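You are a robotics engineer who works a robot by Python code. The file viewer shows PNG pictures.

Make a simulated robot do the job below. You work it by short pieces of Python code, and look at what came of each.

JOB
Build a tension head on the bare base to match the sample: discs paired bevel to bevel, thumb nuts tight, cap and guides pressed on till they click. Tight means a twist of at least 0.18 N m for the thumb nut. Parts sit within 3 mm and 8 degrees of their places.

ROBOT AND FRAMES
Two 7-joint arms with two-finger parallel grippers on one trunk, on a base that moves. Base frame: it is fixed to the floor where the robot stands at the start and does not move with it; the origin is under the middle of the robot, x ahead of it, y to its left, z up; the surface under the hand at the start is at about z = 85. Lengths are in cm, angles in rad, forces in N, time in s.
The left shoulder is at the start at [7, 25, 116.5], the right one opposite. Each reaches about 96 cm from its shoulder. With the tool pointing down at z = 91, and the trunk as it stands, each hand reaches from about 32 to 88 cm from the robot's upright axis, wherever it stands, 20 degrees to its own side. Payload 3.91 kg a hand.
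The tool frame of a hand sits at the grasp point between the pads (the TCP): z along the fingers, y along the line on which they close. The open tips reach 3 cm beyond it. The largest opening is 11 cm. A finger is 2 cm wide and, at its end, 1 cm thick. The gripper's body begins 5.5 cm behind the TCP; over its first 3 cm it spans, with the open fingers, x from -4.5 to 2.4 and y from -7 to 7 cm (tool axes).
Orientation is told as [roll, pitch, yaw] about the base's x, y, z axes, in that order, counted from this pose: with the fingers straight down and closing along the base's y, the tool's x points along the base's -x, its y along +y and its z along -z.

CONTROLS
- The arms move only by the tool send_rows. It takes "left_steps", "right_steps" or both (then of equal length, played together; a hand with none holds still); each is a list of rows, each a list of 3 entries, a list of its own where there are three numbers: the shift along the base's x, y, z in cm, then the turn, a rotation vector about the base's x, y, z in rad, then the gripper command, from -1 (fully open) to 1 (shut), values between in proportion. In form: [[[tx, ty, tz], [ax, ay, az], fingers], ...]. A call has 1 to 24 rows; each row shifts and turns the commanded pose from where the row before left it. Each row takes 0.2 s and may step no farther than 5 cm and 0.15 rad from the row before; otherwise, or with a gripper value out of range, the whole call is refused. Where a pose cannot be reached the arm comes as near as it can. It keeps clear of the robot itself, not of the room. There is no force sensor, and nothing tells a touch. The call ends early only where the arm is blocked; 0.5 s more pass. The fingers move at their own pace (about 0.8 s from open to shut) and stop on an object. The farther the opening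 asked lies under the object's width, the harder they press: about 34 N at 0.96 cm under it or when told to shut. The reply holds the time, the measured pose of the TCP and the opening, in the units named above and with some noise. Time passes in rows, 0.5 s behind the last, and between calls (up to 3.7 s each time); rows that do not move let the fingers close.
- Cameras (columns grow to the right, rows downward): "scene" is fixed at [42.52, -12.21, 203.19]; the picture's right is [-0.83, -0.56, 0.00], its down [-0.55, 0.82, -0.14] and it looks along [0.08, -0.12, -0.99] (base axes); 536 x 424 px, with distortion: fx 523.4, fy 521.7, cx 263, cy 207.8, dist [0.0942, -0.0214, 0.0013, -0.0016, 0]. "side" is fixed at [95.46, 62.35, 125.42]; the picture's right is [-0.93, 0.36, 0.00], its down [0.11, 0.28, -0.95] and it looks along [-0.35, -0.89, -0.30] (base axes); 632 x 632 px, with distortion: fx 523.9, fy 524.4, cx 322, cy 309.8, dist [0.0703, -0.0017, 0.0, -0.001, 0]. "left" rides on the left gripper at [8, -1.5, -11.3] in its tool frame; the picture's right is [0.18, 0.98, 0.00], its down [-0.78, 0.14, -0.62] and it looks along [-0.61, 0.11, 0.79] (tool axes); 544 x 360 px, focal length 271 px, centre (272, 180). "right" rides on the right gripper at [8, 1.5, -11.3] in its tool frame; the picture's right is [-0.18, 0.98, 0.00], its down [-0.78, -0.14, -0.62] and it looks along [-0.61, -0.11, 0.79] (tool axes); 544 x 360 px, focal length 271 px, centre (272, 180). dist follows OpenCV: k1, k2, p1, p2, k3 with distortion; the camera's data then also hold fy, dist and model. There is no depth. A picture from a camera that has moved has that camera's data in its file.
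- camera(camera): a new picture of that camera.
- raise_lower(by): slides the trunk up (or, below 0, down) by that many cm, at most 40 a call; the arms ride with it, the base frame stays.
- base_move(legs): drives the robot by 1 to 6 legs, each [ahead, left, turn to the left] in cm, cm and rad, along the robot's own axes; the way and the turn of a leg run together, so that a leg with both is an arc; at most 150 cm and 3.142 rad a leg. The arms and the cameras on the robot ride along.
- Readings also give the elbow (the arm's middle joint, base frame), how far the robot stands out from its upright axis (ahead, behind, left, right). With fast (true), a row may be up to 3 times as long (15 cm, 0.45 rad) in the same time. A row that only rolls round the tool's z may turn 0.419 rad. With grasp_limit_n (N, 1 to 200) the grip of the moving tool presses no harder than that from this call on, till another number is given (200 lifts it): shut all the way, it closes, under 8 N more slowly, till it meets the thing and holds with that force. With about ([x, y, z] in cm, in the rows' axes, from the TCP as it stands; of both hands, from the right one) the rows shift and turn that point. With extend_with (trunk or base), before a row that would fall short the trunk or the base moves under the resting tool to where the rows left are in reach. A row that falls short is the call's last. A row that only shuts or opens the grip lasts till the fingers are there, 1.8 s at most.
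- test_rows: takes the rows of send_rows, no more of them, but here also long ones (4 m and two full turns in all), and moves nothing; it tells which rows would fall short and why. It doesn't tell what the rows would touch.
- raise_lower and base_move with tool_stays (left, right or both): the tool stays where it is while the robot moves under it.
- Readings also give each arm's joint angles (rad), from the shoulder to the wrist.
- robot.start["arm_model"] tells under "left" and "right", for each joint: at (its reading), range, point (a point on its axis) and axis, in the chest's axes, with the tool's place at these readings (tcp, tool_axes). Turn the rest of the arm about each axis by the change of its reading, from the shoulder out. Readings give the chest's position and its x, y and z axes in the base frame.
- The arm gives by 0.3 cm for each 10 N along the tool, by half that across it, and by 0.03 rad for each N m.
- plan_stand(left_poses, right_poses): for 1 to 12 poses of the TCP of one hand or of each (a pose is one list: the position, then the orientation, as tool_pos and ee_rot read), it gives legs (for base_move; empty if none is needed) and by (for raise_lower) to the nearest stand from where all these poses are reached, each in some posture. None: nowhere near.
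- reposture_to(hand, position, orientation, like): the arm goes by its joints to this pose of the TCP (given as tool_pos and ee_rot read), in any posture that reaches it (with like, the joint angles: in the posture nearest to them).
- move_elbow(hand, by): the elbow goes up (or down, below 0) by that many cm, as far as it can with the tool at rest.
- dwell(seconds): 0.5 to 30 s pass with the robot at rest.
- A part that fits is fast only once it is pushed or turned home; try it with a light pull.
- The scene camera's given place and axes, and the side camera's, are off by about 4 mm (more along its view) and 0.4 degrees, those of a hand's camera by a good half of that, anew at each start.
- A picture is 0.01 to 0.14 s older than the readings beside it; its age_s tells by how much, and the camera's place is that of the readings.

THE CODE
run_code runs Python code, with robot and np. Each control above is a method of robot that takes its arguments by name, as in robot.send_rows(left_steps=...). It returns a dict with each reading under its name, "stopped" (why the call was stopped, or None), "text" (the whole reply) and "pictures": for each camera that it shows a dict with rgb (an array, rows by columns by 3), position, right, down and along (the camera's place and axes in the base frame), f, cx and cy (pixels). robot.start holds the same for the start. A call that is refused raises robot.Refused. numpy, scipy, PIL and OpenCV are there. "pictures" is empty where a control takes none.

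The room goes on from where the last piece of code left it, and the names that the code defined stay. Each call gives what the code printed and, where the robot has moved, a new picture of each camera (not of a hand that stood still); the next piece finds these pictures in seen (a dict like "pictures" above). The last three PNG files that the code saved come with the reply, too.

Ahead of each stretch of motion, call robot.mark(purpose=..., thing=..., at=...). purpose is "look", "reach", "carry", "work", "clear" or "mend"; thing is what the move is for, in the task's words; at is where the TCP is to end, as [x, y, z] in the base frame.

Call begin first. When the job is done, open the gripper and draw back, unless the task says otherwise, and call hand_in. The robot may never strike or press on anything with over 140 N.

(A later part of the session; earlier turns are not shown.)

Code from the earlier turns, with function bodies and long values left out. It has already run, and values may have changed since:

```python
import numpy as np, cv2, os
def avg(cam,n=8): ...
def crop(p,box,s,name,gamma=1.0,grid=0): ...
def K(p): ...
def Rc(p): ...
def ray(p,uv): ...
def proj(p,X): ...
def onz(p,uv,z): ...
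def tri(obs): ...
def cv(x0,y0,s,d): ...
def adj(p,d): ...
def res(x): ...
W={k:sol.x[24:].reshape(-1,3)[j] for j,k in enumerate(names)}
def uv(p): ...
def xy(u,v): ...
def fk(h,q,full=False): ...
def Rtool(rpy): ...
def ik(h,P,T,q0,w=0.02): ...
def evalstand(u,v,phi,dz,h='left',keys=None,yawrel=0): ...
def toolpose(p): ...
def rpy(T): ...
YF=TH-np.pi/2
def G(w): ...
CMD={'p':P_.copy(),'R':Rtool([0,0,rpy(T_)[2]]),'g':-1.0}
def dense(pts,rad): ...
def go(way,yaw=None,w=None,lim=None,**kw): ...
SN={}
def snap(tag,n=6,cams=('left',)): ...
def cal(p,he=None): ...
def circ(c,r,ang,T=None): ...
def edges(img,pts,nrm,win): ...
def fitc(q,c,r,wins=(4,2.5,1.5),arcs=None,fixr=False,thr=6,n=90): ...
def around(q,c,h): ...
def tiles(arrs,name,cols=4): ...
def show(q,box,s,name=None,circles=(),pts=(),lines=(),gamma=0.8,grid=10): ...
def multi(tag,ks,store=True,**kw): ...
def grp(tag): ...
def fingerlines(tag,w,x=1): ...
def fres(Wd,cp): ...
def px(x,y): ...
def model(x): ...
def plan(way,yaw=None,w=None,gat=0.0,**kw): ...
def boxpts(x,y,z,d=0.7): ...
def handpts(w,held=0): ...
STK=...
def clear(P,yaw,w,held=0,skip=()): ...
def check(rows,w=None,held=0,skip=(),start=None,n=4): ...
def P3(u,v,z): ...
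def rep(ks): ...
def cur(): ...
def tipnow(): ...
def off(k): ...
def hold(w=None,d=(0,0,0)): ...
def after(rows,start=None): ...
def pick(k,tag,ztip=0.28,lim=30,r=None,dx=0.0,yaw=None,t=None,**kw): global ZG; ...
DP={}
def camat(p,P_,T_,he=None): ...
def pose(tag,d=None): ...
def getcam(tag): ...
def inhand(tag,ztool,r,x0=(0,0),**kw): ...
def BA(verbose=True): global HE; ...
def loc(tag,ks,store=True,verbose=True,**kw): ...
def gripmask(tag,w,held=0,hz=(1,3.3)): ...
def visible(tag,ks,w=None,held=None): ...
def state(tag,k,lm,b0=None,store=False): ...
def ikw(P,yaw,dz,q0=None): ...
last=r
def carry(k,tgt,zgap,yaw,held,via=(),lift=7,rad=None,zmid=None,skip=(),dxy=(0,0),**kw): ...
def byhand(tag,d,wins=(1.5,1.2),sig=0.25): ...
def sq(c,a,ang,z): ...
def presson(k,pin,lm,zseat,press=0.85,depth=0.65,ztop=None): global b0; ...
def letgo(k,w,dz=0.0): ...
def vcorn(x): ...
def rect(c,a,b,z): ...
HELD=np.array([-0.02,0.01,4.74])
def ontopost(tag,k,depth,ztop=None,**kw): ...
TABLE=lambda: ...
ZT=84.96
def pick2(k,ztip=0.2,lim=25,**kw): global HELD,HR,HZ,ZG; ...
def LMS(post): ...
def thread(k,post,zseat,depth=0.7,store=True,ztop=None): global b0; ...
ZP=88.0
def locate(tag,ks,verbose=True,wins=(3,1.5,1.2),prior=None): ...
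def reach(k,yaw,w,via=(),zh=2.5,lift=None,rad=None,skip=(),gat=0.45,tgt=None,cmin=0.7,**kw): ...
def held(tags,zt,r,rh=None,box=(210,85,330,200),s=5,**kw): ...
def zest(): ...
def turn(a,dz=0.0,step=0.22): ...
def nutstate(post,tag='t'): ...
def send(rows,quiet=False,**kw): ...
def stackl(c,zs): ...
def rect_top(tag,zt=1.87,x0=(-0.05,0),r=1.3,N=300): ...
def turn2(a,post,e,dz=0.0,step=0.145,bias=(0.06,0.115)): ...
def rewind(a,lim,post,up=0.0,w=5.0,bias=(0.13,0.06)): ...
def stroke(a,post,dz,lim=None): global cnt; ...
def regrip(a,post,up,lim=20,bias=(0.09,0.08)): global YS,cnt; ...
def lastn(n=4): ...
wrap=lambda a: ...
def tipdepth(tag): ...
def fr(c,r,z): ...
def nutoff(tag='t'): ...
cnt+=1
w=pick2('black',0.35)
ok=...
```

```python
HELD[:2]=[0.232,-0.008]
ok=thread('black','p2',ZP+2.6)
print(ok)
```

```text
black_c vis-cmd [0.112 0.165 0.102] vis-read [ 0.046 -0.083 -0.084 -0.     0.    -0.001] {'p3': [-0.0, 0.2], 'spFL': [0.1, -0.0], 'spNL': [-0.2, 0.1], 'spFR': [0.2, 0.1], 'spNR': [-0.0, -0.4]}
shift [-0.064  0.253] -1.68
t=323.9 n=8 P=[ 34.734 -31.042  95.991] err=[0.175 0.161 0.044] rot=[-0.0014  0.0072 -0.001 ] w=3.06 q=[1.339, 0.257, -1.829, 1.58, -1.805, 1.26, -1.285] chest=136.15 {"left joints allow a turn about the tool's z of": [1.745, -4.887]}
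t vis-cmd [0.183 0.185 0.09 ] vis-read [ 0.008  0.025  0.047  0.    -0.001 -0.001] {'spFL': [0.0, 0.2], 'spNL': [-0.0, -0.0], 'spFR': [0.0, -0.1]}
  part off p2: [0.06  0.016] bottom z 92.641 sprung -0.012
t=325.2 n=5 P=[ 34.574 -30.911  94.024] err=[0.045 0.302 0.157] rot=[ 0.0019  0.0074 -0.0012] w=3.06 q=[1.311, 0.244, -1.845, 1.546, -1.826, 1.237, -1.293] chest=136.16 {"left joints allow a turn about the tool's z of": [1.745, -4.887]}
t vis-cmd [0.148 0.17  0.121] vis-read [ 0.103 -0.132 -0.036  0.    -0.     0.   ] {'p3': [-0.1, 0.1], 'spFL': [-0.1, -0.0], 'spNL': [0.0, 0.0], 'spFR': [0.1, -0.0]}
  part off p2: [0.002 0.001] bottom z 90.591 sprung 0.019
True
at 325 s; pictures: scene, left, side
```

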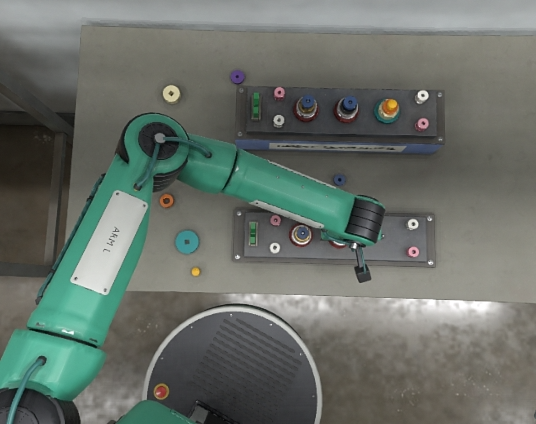

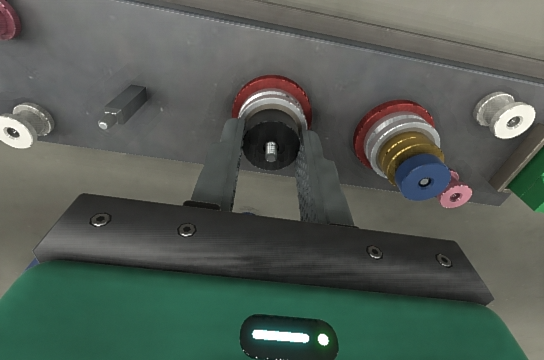

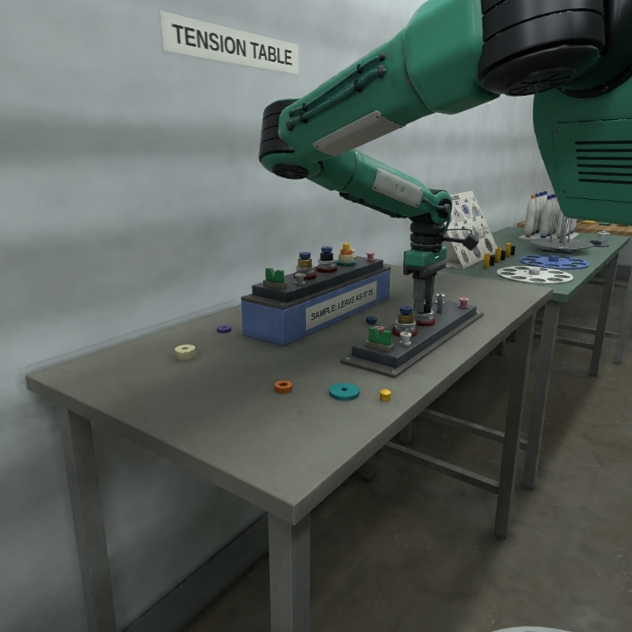

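```python
letgo('black',4.6)
STK['p2']=(2.6,90.65);W['p2s']=W['p2'].copy();STK['p2s']=(1.6,92.25)
HR=0
ok=reach('nut2',YF,5.2,lift=5.0,skip=['p2','p2s'],rad=[3,4])
print(ok)
if ok:
    tag='nut2_h';z=zest();P_,T_=toolpose(SN[tag]);g=T_.T@(W['nut2']-P_)
    f=inhand(tag,z-ZT-1.4,1.3,g[:2],wins=(2.5,1.5));print(g,f['t'],f['r'],f['rms'])
    show(getcam(tag),(220,75,320,165),6,'a.png',[(f['c'],f['r'])],gamma=0.6)
```

```text
t=325.7 n=1 P=[ 34.704 -31.099  93.903] err=[0.175 0.113 0.036] rot=[ 0.0048  0.0043 -0.0022] w=4.59 q=[1.311, 0.243, -1.847, 1.545, -1.829, 1.237, -1.292] chest=136.15 {"left joints allow a turn about the tool's z of": [1.745, -4.887]}
clearance [('p2t', 1.8), ('nut2', 1.8), ('p1', 2.8), ('p1t', 2.8)]
8 every row is in reach
t=327.7 n=8 P=[ 41.39  -41.998  90.847] err=[0.072 0.154 0.127] rot=[ 0.0031  0.0023 -0.0022] w=5.21 q=[1.271, 0.229, -1.805, 1.155, -1.733, 1.185, -1.681] chest=136.15 {"left joints allow a turn about the tool's z of": [1.222, -4.712]}
True
[-0.02402972 -0.03723056  4.52416612] [ 0.05682879 -0.04006246  4.41949407] 1.29536624421607 0.19134901415418437
at 328 s; pictures: scene, left, side, a.png
```

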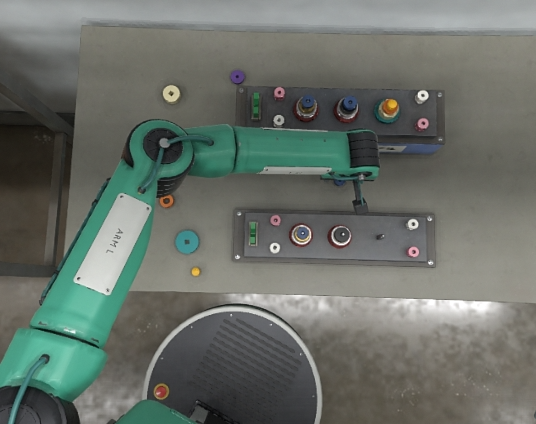

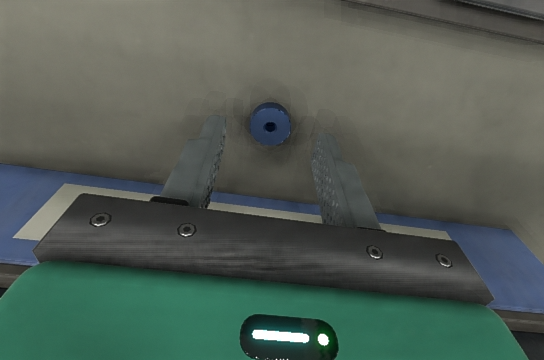

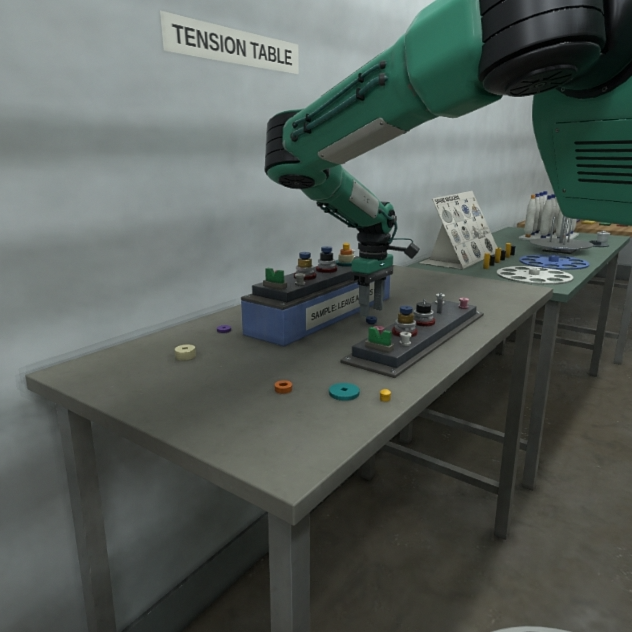

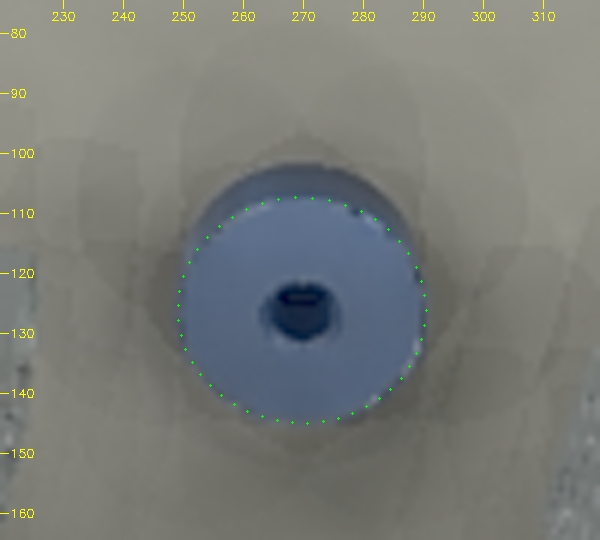

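```python
w=pick2('nut2',0.45,lim=20)
o=held(['nut2_g'],HELD[2]-1.4,1.3,box=(230,105,310,185),s=7)
print(HELD)
```

```text
nut2_h vis-cmd [0.074 0.129 0.136] vis-read [ 0.002 -0.025  0.01  -0.    -0.     0.   ] {'nut2': [-0.0, 0.0]}
nut2 in tool [ 0.038 -0.036  4.458] r 1.299 z 90.818 90.779
t=330.7 n=7 P=[ 41.366 -41.953  88.367] err=[0.099 0.187 0.055] rot=[ 0.0029  0.0047 -0.0034] w=2.49 q=[1.236, 0.208, -1.812, 1.105, -1.742, 1.155, -1.702] chest=136.15 {"left joints allow a turn about the tool's z of": [1.222, -4.712]}
ZG 88.37604880875301 w 2.49
nut2_g [(array([ 0.046, -0.001,  2.016]), 1.293, 0.14)]
[0.         0.         3.41604881]
at 331 s; pictures: scene, left, side, a.png
```

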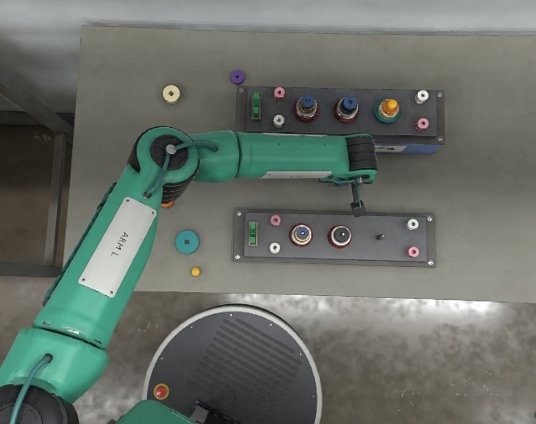

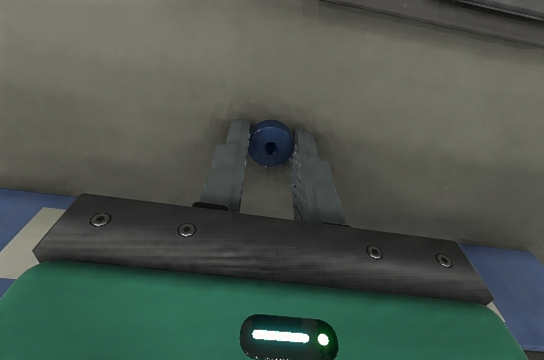

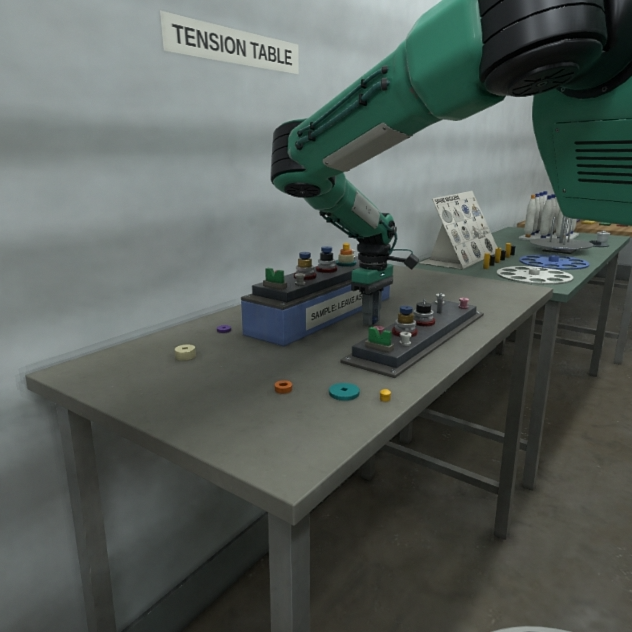

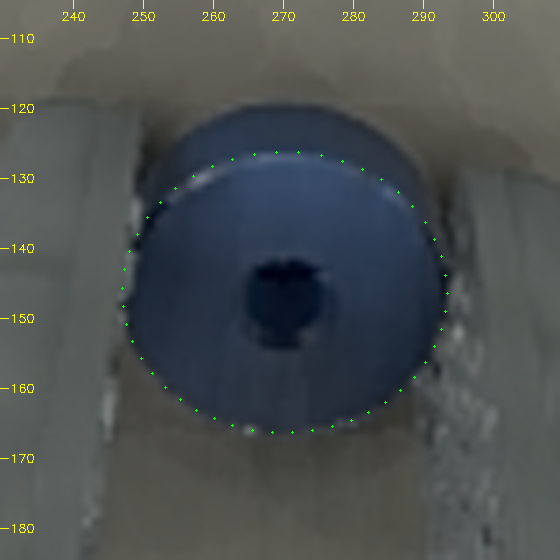

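```python
HELD[:2]=[0.04,0.0]
YN=YF+3.25
h=W['p2']+[0,0,1.6]-Rtool([0,0,YN])@HELD-np.array([0.08,0.12,0.05])
D=dense([CMD['p'].copy(),CMD['p']+[0,0,12.0],np.r_[h[:2],100.6],h],[6,4]);s=np.r_[0,np.cumsum(np.linalg.norm(np.diff(D,axis=0),axis=1))]
n=24;f_=np.linspace(0,1,n+1)
v=np.interp(np.arange(n),[0,2,8,16,23],[0.5,2.0,1.8,0.9,0.2]);d=np.r_[0,np.cumsum(v)]/v.sum()*s[-1]
Pp=np.stack([np.interp(d,s,D[:,k]) for k in range(3)],1)
wy=np.ones(n);wy[0]=0.1;wy[1]=0.5;wy[-1]=0.5;wy=wy/wy.sum()*(YN-CMD['yaw']);print(wy.max(),s[-1])
rows=[[(Pp[i+1]-Pp[i]).tolist(),[0,0,float(wy[i])],1.0] for i in range(n)]
c=check(rows,2.5,1.3,n=6);t=robot.test_rows(left_steps=rows);print(t['text'][:300])
if c>1.0 and 'every row is in reach' in t['text'] and wy.max()<0.15:
    robot.mark(purpose='carry',thing='thumb nut',at=[34.5,-30.8,96.0])
    send(rows);snap('nut2_c');DP.pop('nut2_c',None)
    o=held(['nut2_g','nut2_c'],HELD[2]-1.4,1.3,box=(230,95,310,185),s=7)
    print(visible('nut2_c',LMS('p2')))
```

```text
0.14705882352941177 24.156926608915832
clearance [('sstack', 0.8), ('p2t', 1.8), ('plinth', 1.8), ('splate', 1.9), ('p2s', 2.9), ('p1t', 3.9)]
every row is in reach
at 331 s; pictures: scene, side
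```

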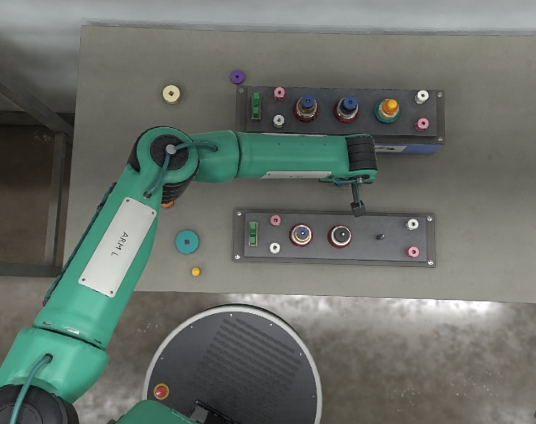

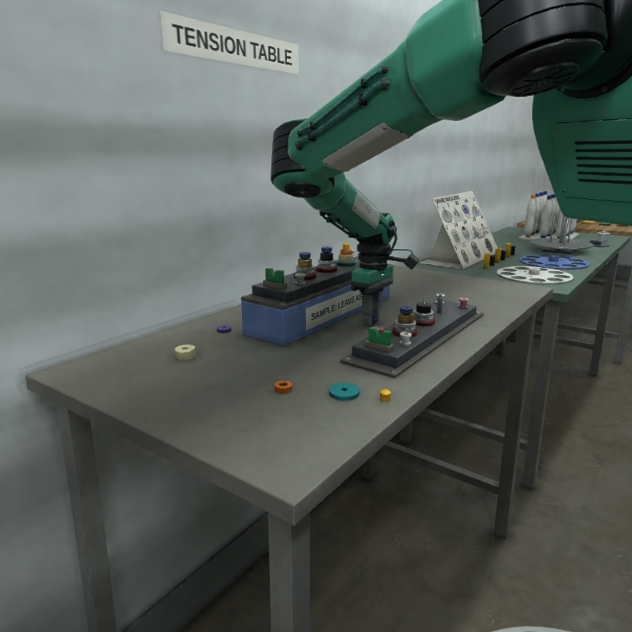

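```python
u0,v0=uv(CMD['p'])[:2]
D=dense([CMD['p'].copy(),CMD['p']+[0,0,1.5],P3(u0,51.0,100.6),np.r_[h[:2],100.6],h],[1.2,4,3]);s=np.r_[0,np.cumsum(np.linalg.norm(np.diff(D,axis=0),axis=1))]
v=np.interp(np.arange(n),[0,2,6,14,23],[0.6,2.2,2.0,0.6,0.15]);d=np.r_[0,np.cumsum(v)]/v.sum()*s[-1]
Pp=np.stack([np.interp(d,s,D[:,k]) for k in range(3)],1)
rows=[[(Pp[i+1]-Pp[i]).tolist(),[0,0,float(wy[i])],1.0] for i in range(n)]
c=check(rows,2.5,1.3,n=6);t=robot.test_rows(left_steps=rows);print(t['text'][:300])
if c>1.5 and 'every row is in reach' in t['text'] and wy.max()<0.15:
    robot.mark(purpose='carry',thing='thumb nut',at=[34.5,-30.8,96.0])
    send(rows);snap('nut2_c');DP.pop('nut2_c',None)
    o=held(['nut2_g','nut2_c'],HELD[2]-1.4,1.3,box=(230,95,310,185),s=7)
    print(visible('nut2_c',LMS('p2')))
```

```text
clearance [('p2t', 1.8), ('plinth', 2.0), ('splate', 2.8), ('p2s', 2.9), ('sstack', 3.1), ('p1t', 3.9)]
every row is in reach
t=335.9 n=24 P=[ 34.236 -30.831  98.3  ] err=[-0.196  0.082 -0.019] rot=[-0.0045  0.0017  0.0031] w=2.49 q=[1.201, 0.284, -1.597, 1.618, -1.936, 1.463, 1.939] chest=136.19 {"left joints allow a turn about the tool's z of": [4.887, -1.571]}
nut2_g [(array([ 0.046, -0.001,  2.016]), 1.293, 0.14)]
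nut2_c [(array([0.037, 0.002, 2.016]), 1.287, 0.3)]
['p3', 'spNL', 'spFR', 'spNR']
at 336 s; pictures: scene, left, side, a.png
```

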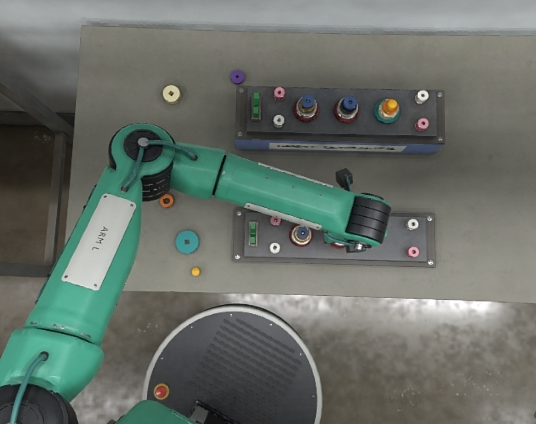

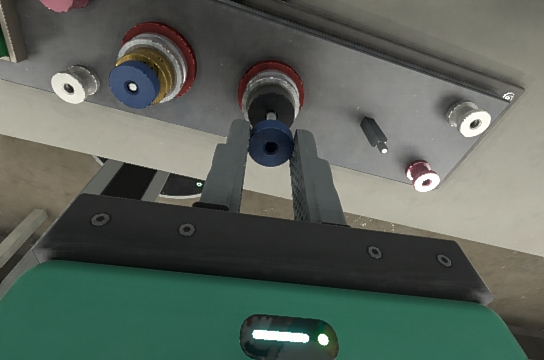

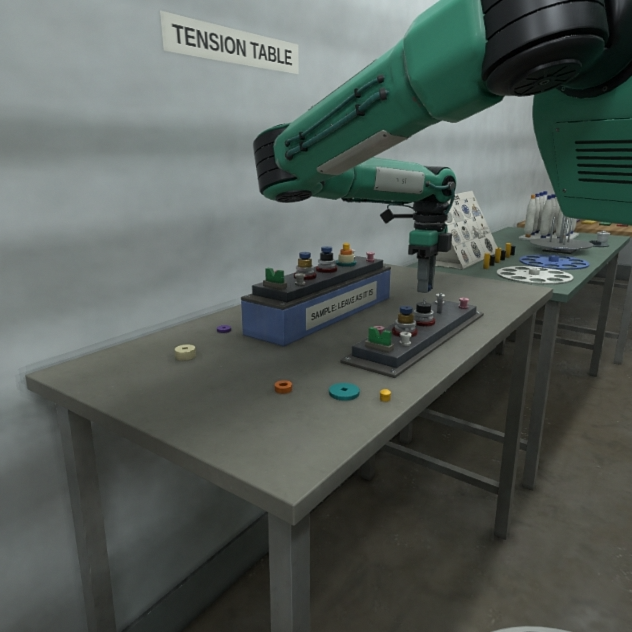

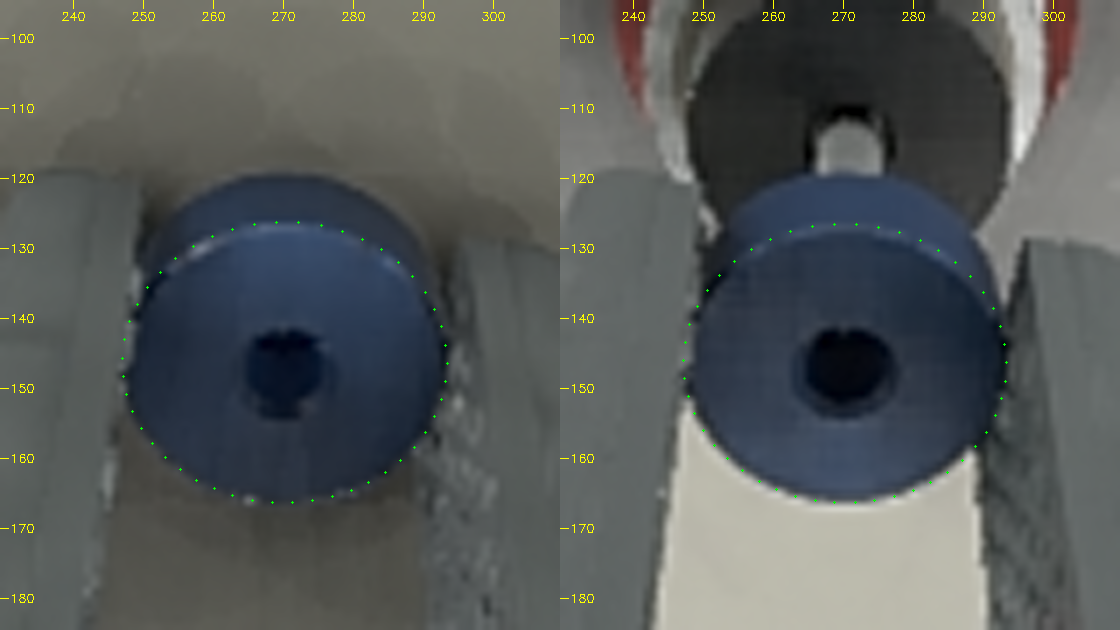

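```python
P_,T_,q=loc('nut2_c',visible('nut2_c',LMS('p2')),store=False)
c=np.r_[W['p2'][:2],92.2]
f=fitc(q,c,1.6,wins=(2.5,1.5),fixr=True);print('spacer off',uv(f['c']-c),f['rms'])
b=P_+T_@HELD;print('nut off',uv(b-W['p2']),b[2])
show(q,(230,75,310,165),8,'a.png',[(c,1.6),(c,0.38),(W['p2'],0.25)],gamma=0.5)
```

```text
nut2_c vis-cmd [0.059 0.107 0.02 ] vis-read [ 0.255  0.025  0.038 -0.    -0.    -0.002] {'p3': [0.1, 0.4], 'spNL': [-0.0, -0.2], 'spFR': [0.0, -0.3], 'spNR': [-0.3, 0.2]}
spacer off [-0.01629268  0.03408694] 0.34679949408159577
nut off [-0.00853239  0.00430171] 94.92209136448672
at 336 s; pictures: a.png
```

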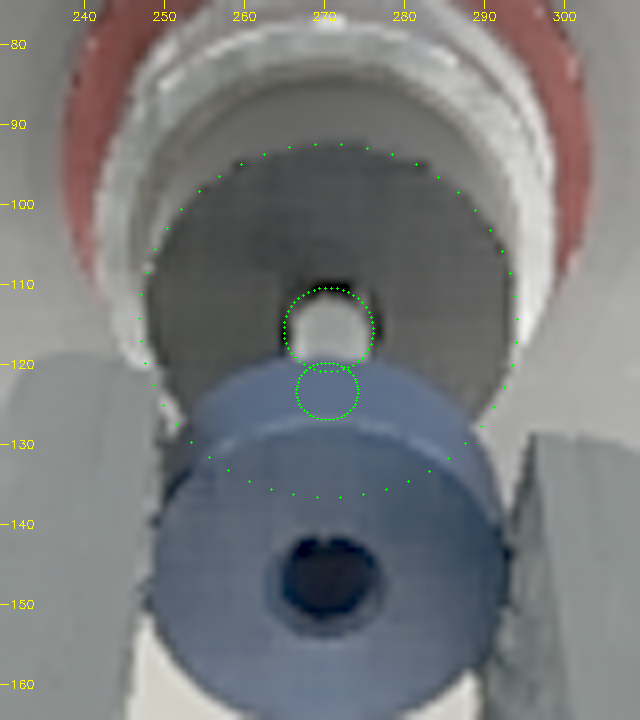

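```python
NZ=HELD[2]-1.4
def nutoff(tag='t'):
    g=inhand(tag,NZ,1.3,(0.0,0.01),wins=(2.5,1.5,1.2),arcs=[(20,160)],fixr=True);print('  nut in hand',g['t'].round(3),'tip depth',tipdepth(tag)[0]);return g['t'][:2]+[-0.015,0]
def tipdepth(tag):
    g=inhand(tag,NZ,1.3,(0.0,0.01),wins=(2.5,1.5,1.2),arcs=[(20,160)],fixr=True)
    t=inhand(tag,NZ,0.205,g['t'][:2]+[0.15,0],wins=(2,1.2),arcs=[(340,200)],fixr=True);return round(float((t['t'][0]-g['t'][0])/0.6),3),g['t'][:2].round(3)
print([ (i,tipdepth('n%d'%i)[0]) for i in range(1,cnt+1) if 'n%d'%i in SN][:0])
rows,b0=ontopost('nut2_c','p2',1.0)
send(rows);YS=CMD['yaw'];print(b0)
z,lag=nutstate('p2');cnt+=1;N0=cnt;SN['n%d'%cnt]=SN['t'];DP['n%d'%cnt]=DP['t'];o=nutoff()
lastn(2)
```

```text
[]
shift [ 0.009 -0.004] -1.57
t=337.9 n=9 P=[ 34.468 -30.741  96.059] err=[0.031 0.164 0.311] rot=[-0.0005 -0.     -0.0006] w=2.49 q=[1.171, 0.278, -1.614, 1.585, -1.963, 1.428, 1.923] chest=136.2 {"left joints allow a turn about the tool's z of": [4.887, -1.571]}
[0.05883351 0.10693064 0.01972733]
t vis-cmd [0.08  0.123 0.216] vis-read [ 0.049 -0.041 -0.095  0.    -0.001 -0.001] {'p3': [0.3, 0.3], 'spNL': [0.0, -0.1], 'spFR': [-0.0, -0.4], 'spNR': [-0.4, 0.0]}
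  part off p2: [ 0.014 -0.007] bottom z 92.548 sprung 0.196
  yaw lag -0.0011 reading -0.0007 turned 0.0
  nut in hand [ 0.052 -0.001  2.016] tip depth 0.501
at 338 s; pictures: scene, left, side, a.png
```

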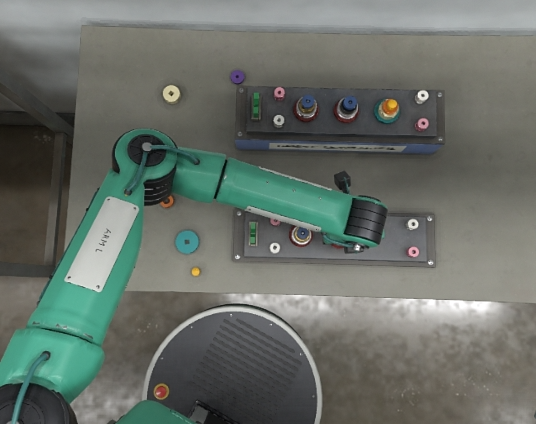

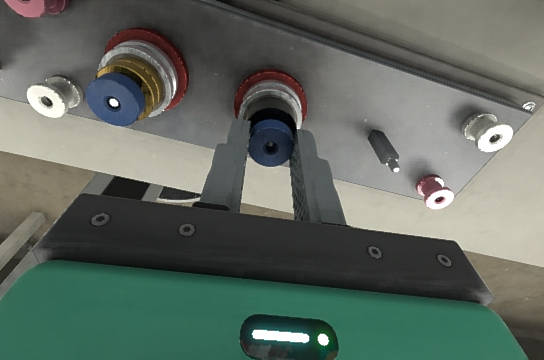

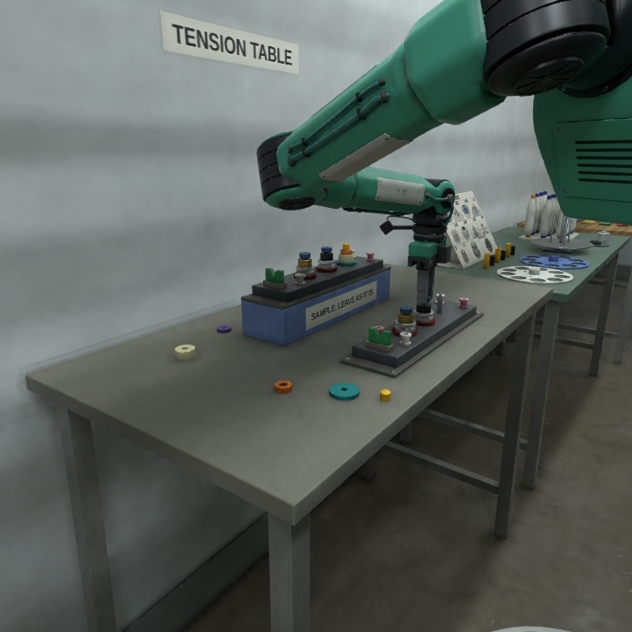

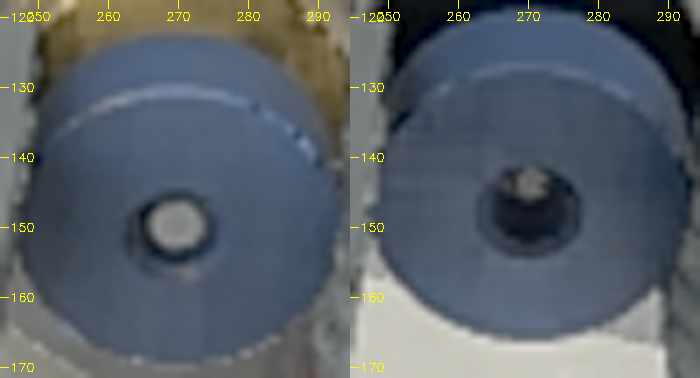

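```python
robot.mark(purpose='work',thing='screw the thumb nut tight',at=[34.5,-30.8,95.6])
HELD[:2]=[0.04,0]
z,lag,o=stroke(-4.75,'p2',0.0);TOT=4.75
lastn(2)
```

```text
t=342.3 n=20 P=[ 34.494 -30.855  95.944] err=[0.057 0.05  0.195] rot=[-0.0015 -0.0007  0.0034] w=2.49 q=[1.45, 0.216, -1.981, 1.588, -1.714, 1.136, -2.74] chest=136.21 {"left joints allow a turn about the tool's z of": [0.175, -6.283]}
t vis-cmd [0.057 0.05  0.195] vis-read [0. 0. 0. 0. 0. 0.] {}
  part off p2: [-0.016 -0.005] bottom z 92.528 sprung 0.176
  yaw lag 0.0034 reading 0.0003 turned 4.75
  nut in hand [ 0.024 -0.009  2.016] tip depth 0.437
at 342 s; pictures: scene, left, side, a.png
```

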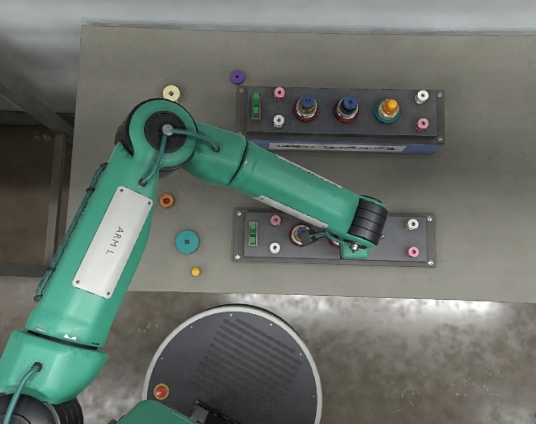

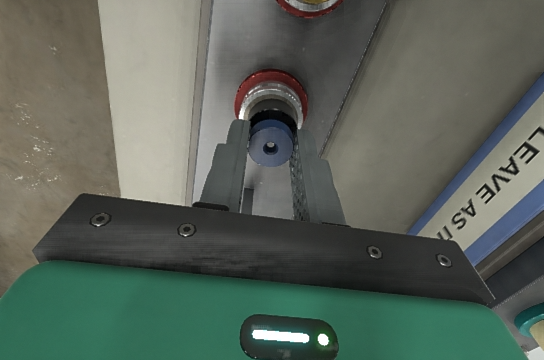

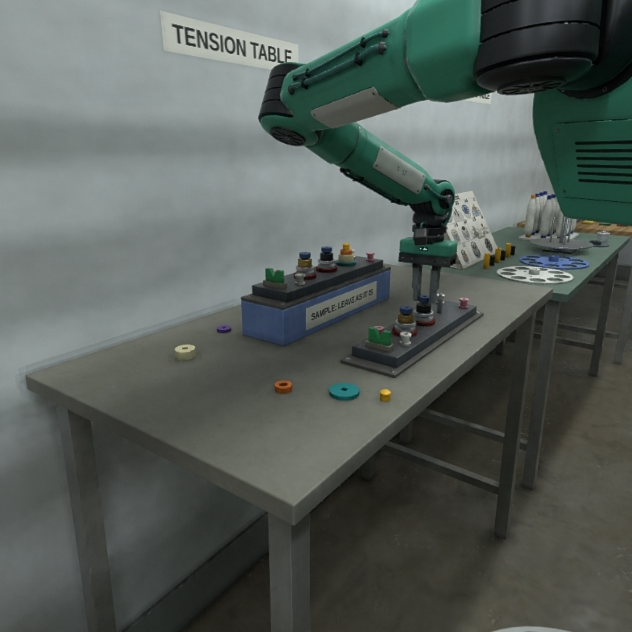

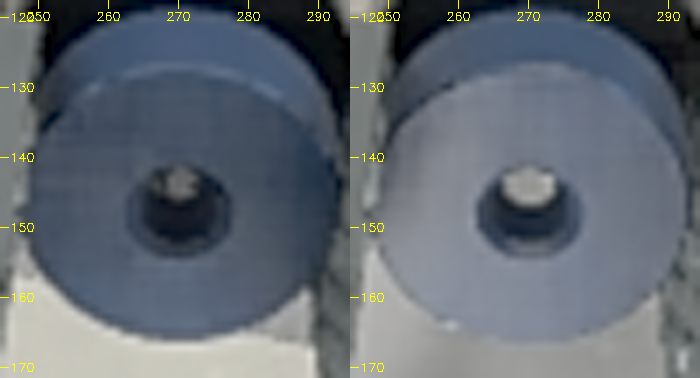

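```python
def setNZ():
    global NZ
    NZ=CMD['p'][2]+0.03-(93.95-TOT/(2*np.pi)*0.1);HELD[2]=NZ+1.4
b0=np.array([0,0,0.03])
setNZ()
regrip(5.75,'p2',0.0,bias=(0.07,0.10))
print(HELD,NZ)
```

```text
t=347.4 n=20 P=[ 34.57  -30.898  95.767] err=[0.102 0.027 0.018] rot=[-0.0027 -0.0001 -6.2792] w=2.5 q=[1.065, 0.276, -1.487, 1.58, -2.058, 1.515, 2.878] chest=136.63 {"left joints allow a turn about the tool's z of": [5.934, -0.698]}
t vis-cmd [0.102 0.027 0.018] vis-read [0. 0. 0. 0. 0. 0.] {}
  part off p2: [0.028 0.089] bottom z 92.463 sprung -0.012
  yaw lag 0.004 reading 0.0015 turned 0.0
  nut in hand [-0.043 -0.006  1.904] tip depth 0.422
[-0.05780365 -0.00584447  3.30405166] 1.9040516586199203
at 347 s; pictures: scene, left, side
```

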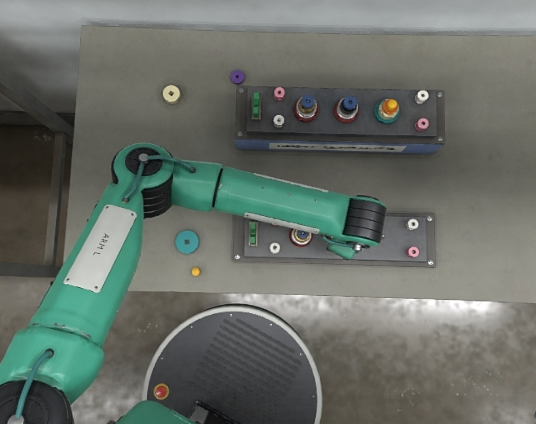

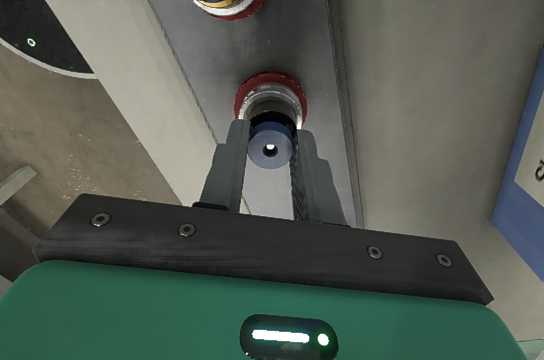

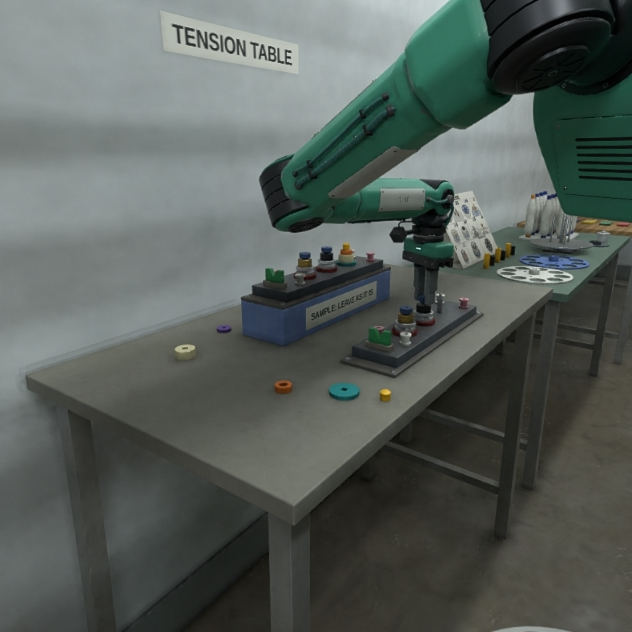

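```python
z,lag,o=stroke(-5.75,'p2',0.0);TOT+=5.75
print(last['left_elbow'] if 'left_elbow' in last else [k for k in last if 'elbow' in k])
td=tipdepth('t')[0]
if td<0.39:
    setNZ();regrip(5.6,'p2',0.0,bias=(0.10,0.07));print(HELD,NZ)
lastn(4)
```

```text
t=352.6 n=24 P=[ 34.531 -30.74   95.613] err=[ 0.063  0.184 -0.136] rot=[-0.0037  0.0027  0.005 ] w=2.44 q=[1.435, 0.215, -1.979, 1.578, -1.721, 1.138, -2.744] chest=136.67 {"left joints allow a turn about the tool's z of": [0.175, -6.283]}
t vis-cmd [ 0.063  0.184 -0.136] vis-read [0. 0. 0. 0. 0. 0.] {}
  part off p2: [-0.011 -0.089] bottom z 92.309 sprung -0.166
  yaw lag 0.005 reading 0.0043 turned 5.75
  nut in hand [-0.039 -0.015  1.904] tip depth 0.338
[66.45, -20.73, 130.51]
t=357.9 n=19 P=[ 34.479 -30.949  95.656] err=[ 0.042 -0.054 -0.093] rot=[-0.0014  0.0028  0.0085] w=2.44 q=[1.089, 0.276, -1.517, 1.58, -2.039, 1.496, 2.744] chest=136.58 {"left joints allow a turn about the tool's z of": [5.76, -0.698]}
t vis-cmd [ 0.042 -0.054 -0.093] vis-read [0. 0. 0. 0. 0. 0.] {}
  part off p2: [-0.149  0.038] bottom z 92.26 sprung -0.123
  yaw lag 0.0085 reading 0.0053 turned 0.0
  nut in hand [-0.021 -0.005  1.996] tip depth 0.331
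[-0.03614697 -0.0052773   3.39556575] 1.9955657508977538
at 358 s; pictures: scene, left, side, a.png
```

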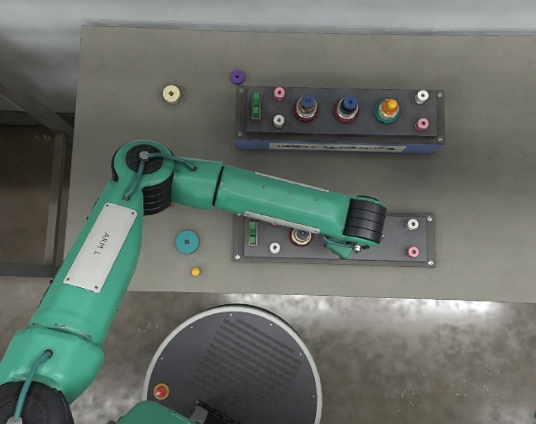

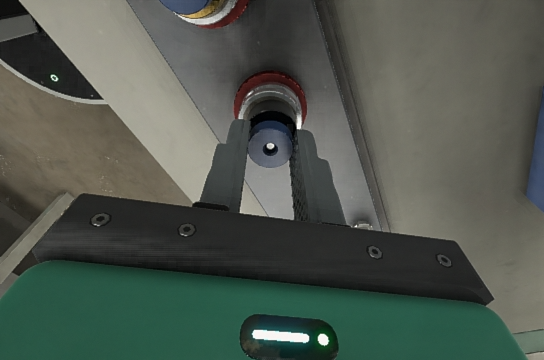

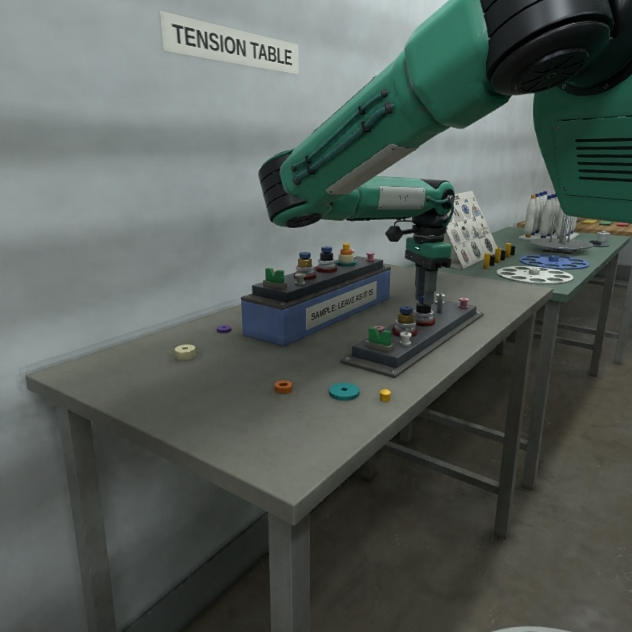

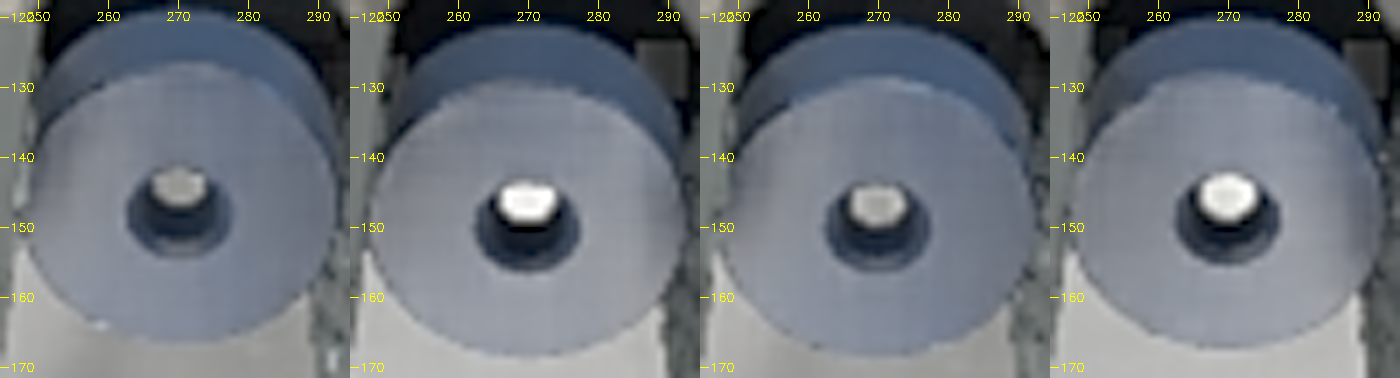

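```python
for i in range(2):
    td0=tipdepth('t')[0]
    z,lag,o=stroke(-5.6,'p2',0.0);TOT+=5.6
    td=tipdepth('t')[0]
    if td>td0-0.05: print('no advance');break
    setNZ();regrip(5.6 if i==0 else 5.4,'p2',0.0,bias=(0.10,0.07));print(HELD,NZ,TOT)
lastn(4)
```

```text
t=363.1 n=23 P=[ 34.538 -30.907  95.769] err=[ 0.1   -0.012  0.021] rot=[0.0039 0.0046 0.0032] w=2.44 q=[1.445, 0.211, -1.984, 1.581, -1.717, 1.138, -2.738] chest=136.49 {"left joints allow a turn about the tool's z of": [0.175, -6.283]}
t vis-cmd [ 0.1   -0.012  0.021] vis-read [0. 0. 0. 0. 0. 0.] {}
  part off p2: [-0.064  0.079] bottom z 92.374 sprung -0.009
  yaw lag 0.0032 reading 0.0023 turned 5.6
  nut in hand [-0.013 -0.018  1.995] tip depth 0.251
t=368.3 n=19 P=[ 34.561 -30.928  95.863] err=[ 0.124 -0.034  0.115] rot=[0.0023 0.0025 0.0057] w=2.49 q=[1.105, 0.279, -1.536, 1.587, -2.026, 1.482, 2.754] chest=136.45 {"left joints allow a turn about the tool's z of": [5.76, -0.698]}
t vis-cmd [ 0.124 -0.034  0.115] vis-read [0. 0. 0. 0. 0. 0.] {}
  part off p2: [-0.059  0.087] bottom z 92.378 sprung 0.085
  yaw lag 0.0057 reading 0.0053 turned 0.0
  nut in hand [ 0.04  -0.012  2.085] tip depth 0.228
[ 0.02481369 -0.01160137  3.48469252] 2.0846925190292183 16.1
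t=373.3 n=23 P=[ 34.533 -30.735  95.75 ] err=[0.096 0.16  0.001] rot=[0.0021 0.0005 0.0007] w=2.48 q=[1.442, 0.215, -1.979, 1.585, -1.723, 1.14, -2.74] chest=136.46 {"left joints allow a turn about the tool's z of": [0.175, -6.283]}
t vis-cmd [0.096 0.16  0.001] vis-read [0. 0. 0. 0. 0. 0.] {}
  part off p2: [ 0.071 -0.084] bottom z 92.265 sprung -0.029
  yaw lag 0.0007 reading 0.0003 turned 5.6
  nut in hand [ 0.04  -0.016  2.085] tip depth 0.134
t=378.2 n=19 P=[ 34.514 -30.845  95.822] err=[0.077 0.05  0.074] rot=[-0.0019  0.0006  0.0103] w=2.49 q=[1.131, 0.278, -1.569, 1.581, -1.998, 1.461, 2.566] chest=136.47 {"left joints allow a turn about the tool's z of": [5.585, -1.047]}
t vis-cmd [0.077 0.05  0.074] vis-read [0. 0. 0. 0. 0. 0.] {}
  part off p2: [0.001 0.011] bottom z 92.248 sprung 0.044
  yaw lag 0.0103 reading 0.0093 turned 0.0
  nut in hand [-0.017 -0.004  2.174] tip depth 0.142
[-0.0316056  -0.00402284  3.57381929] 2.1738192871606827 21.700000000000003
at 378 s; pictures: scene, left, side, a.png
```

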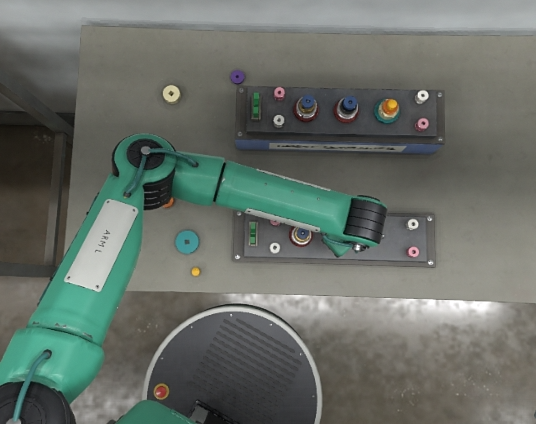

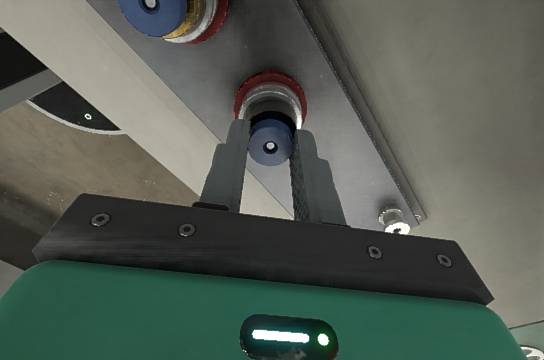

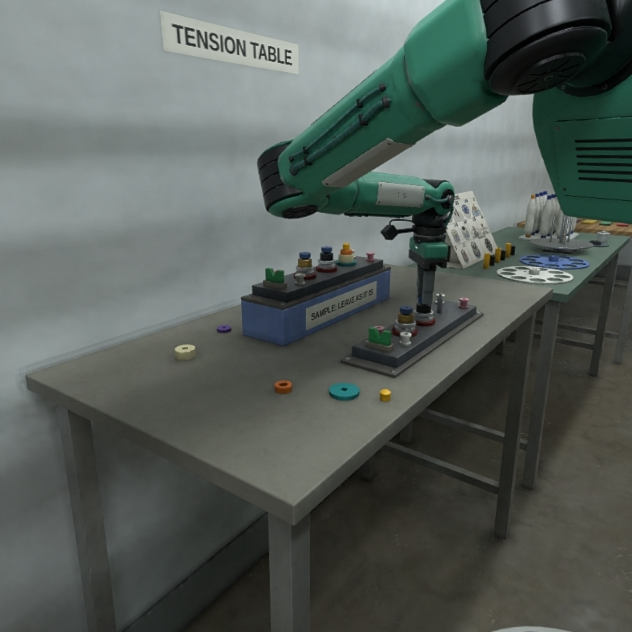

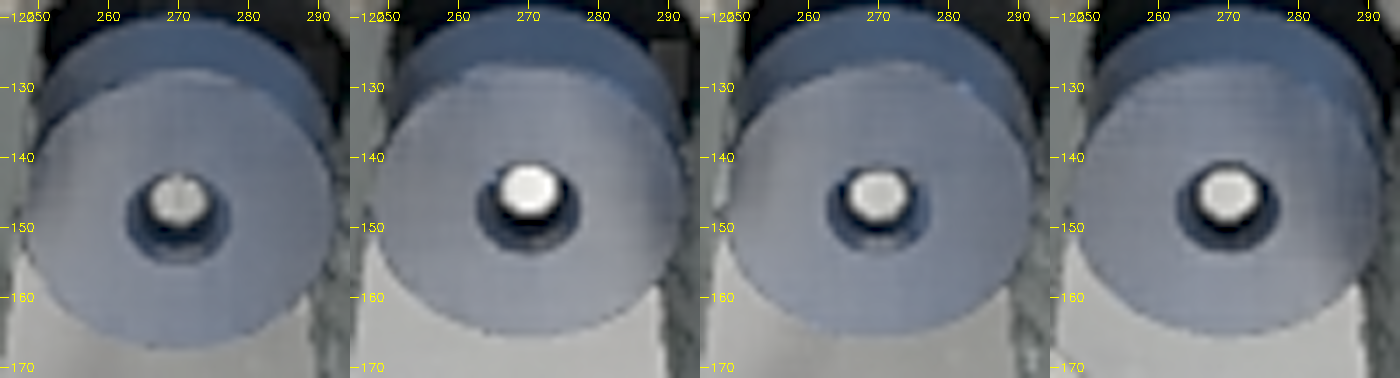

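```python
sv=NZ;NZ=1.87
print('nut1 history',[(i,tipdepth('n%d'%i)[0]) for i in range(1,N0) if 'n%d'%i in SN])
NZ=sv
z,lag,o=stroke(-3.95,'p2',0.0);TOT+=3.95
lastn(4)
```

```text
nut1 history [(1, 0.488), (2, 0.435), (3, 0.453), (4, 0.439), (5, 0.337), (6, 0.374), (7, 0.38), (8, 0.352), (9, 0.313), (10, 0.307), (11, 0.274), (12, 0.276), (13, 0.197), (14, 0.209), (15, 0.19), (16, 0.201), (17, 0.122), (18, 0.135), (19, 0.109), (20, 0.146), (21, 0.059)]
t=382.0 n=17 P=[ 34.502 -30.792  95.746] err=[ 0.064  0.103 -0.003] rot=[0.0034 0.0049 0.0071] w=2.48 q=[1.391, 0.234, -1.911, 1.58, -1.761, 1.194, -1.302] chest=136.62 {"left joints allow a turn about the tool's z of": [1.571, -4.887]}
t vis-cmd [0.069 0.115 0.009] vis-read [ 0.004  0.012  0.012  0.    -0.     0.002] {'p3': [-0.2, 0.1], 'spFL': [0.1, -0.1], 'spNL': [-0.0, -0.0], 'spFR': [0.2, -0.1]}
  part off p2: [ 0.006 -0.042] bottom z 92.183 sprung -0.021
  yaw lag 0.0091 reading 0.0073 turned 3.95
  nut in hand [ 0.01  -0.002  2.174] tip depth 0.048
at 382 s; pictures: scene, left, side, a.png
```

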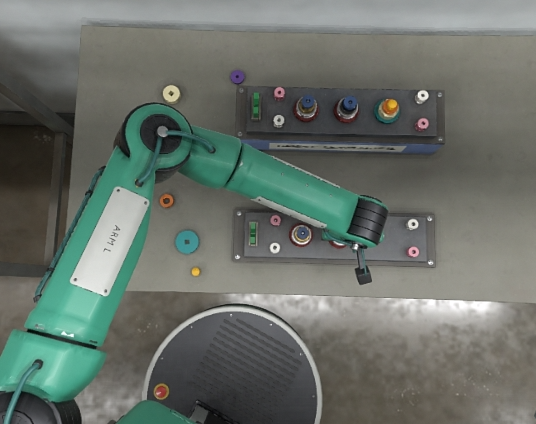

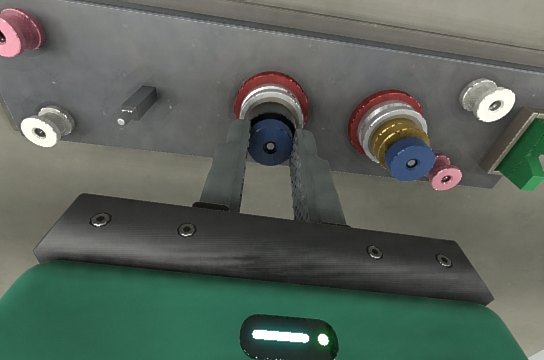

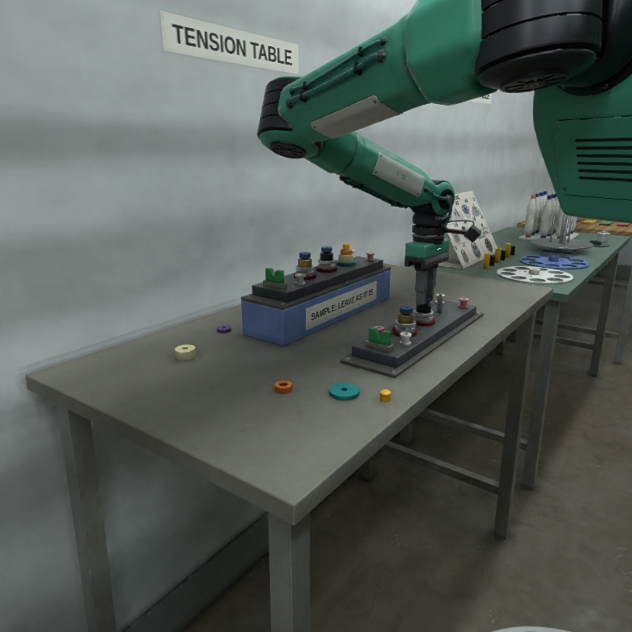

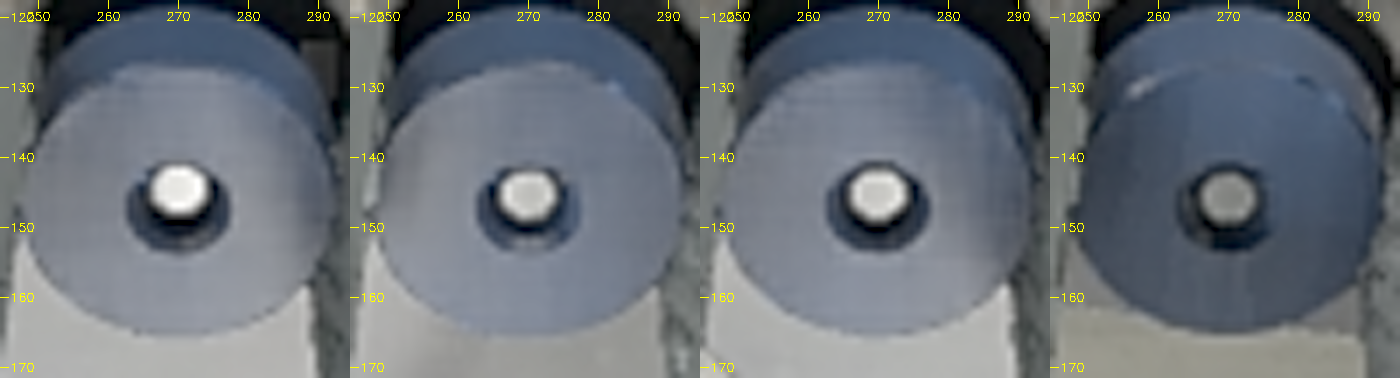

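```python
rows=[[[0,0,0.25],[0,0,-0.08],1.0]]+turn(-1.0,0,0.2)
send(rows);z,lag=nutstate('p2');cnt+=1;SN['n%d'%cnt]=SN['t'];DP['n%d'%cnt]=DP['t'];o=nutoff();TOT+=1.08
lastn(3)
```

```text
t=383.8 n=7 P=[ 34.544 -30.788  96.063] err=[0.107 0.107 0.064] rot=[0.0032 0.0027 0.0089] w=2.48 q=[1.431, 0.22, -1.962, 1.585, -1.728, 1.159, -2.367] chest=136.63 {"left joints allow a turn about the tool's z of": [0.524, -5.934]}
t vis-cmd [0.107 0.107 0.064] vis-read [0. 0. 0. 0. 0. 0.] {}
  part off p2: [ 0.009 -0.012] bottom z 92.489 sprung 0.034
  yaw lag 0.0089 reading 0.0073 turned 5.03
  nut in hand [ 0.154 -0.025  2.174] tip depth 0.019
at 384 s; pictures: scene, left, side, a.png
```

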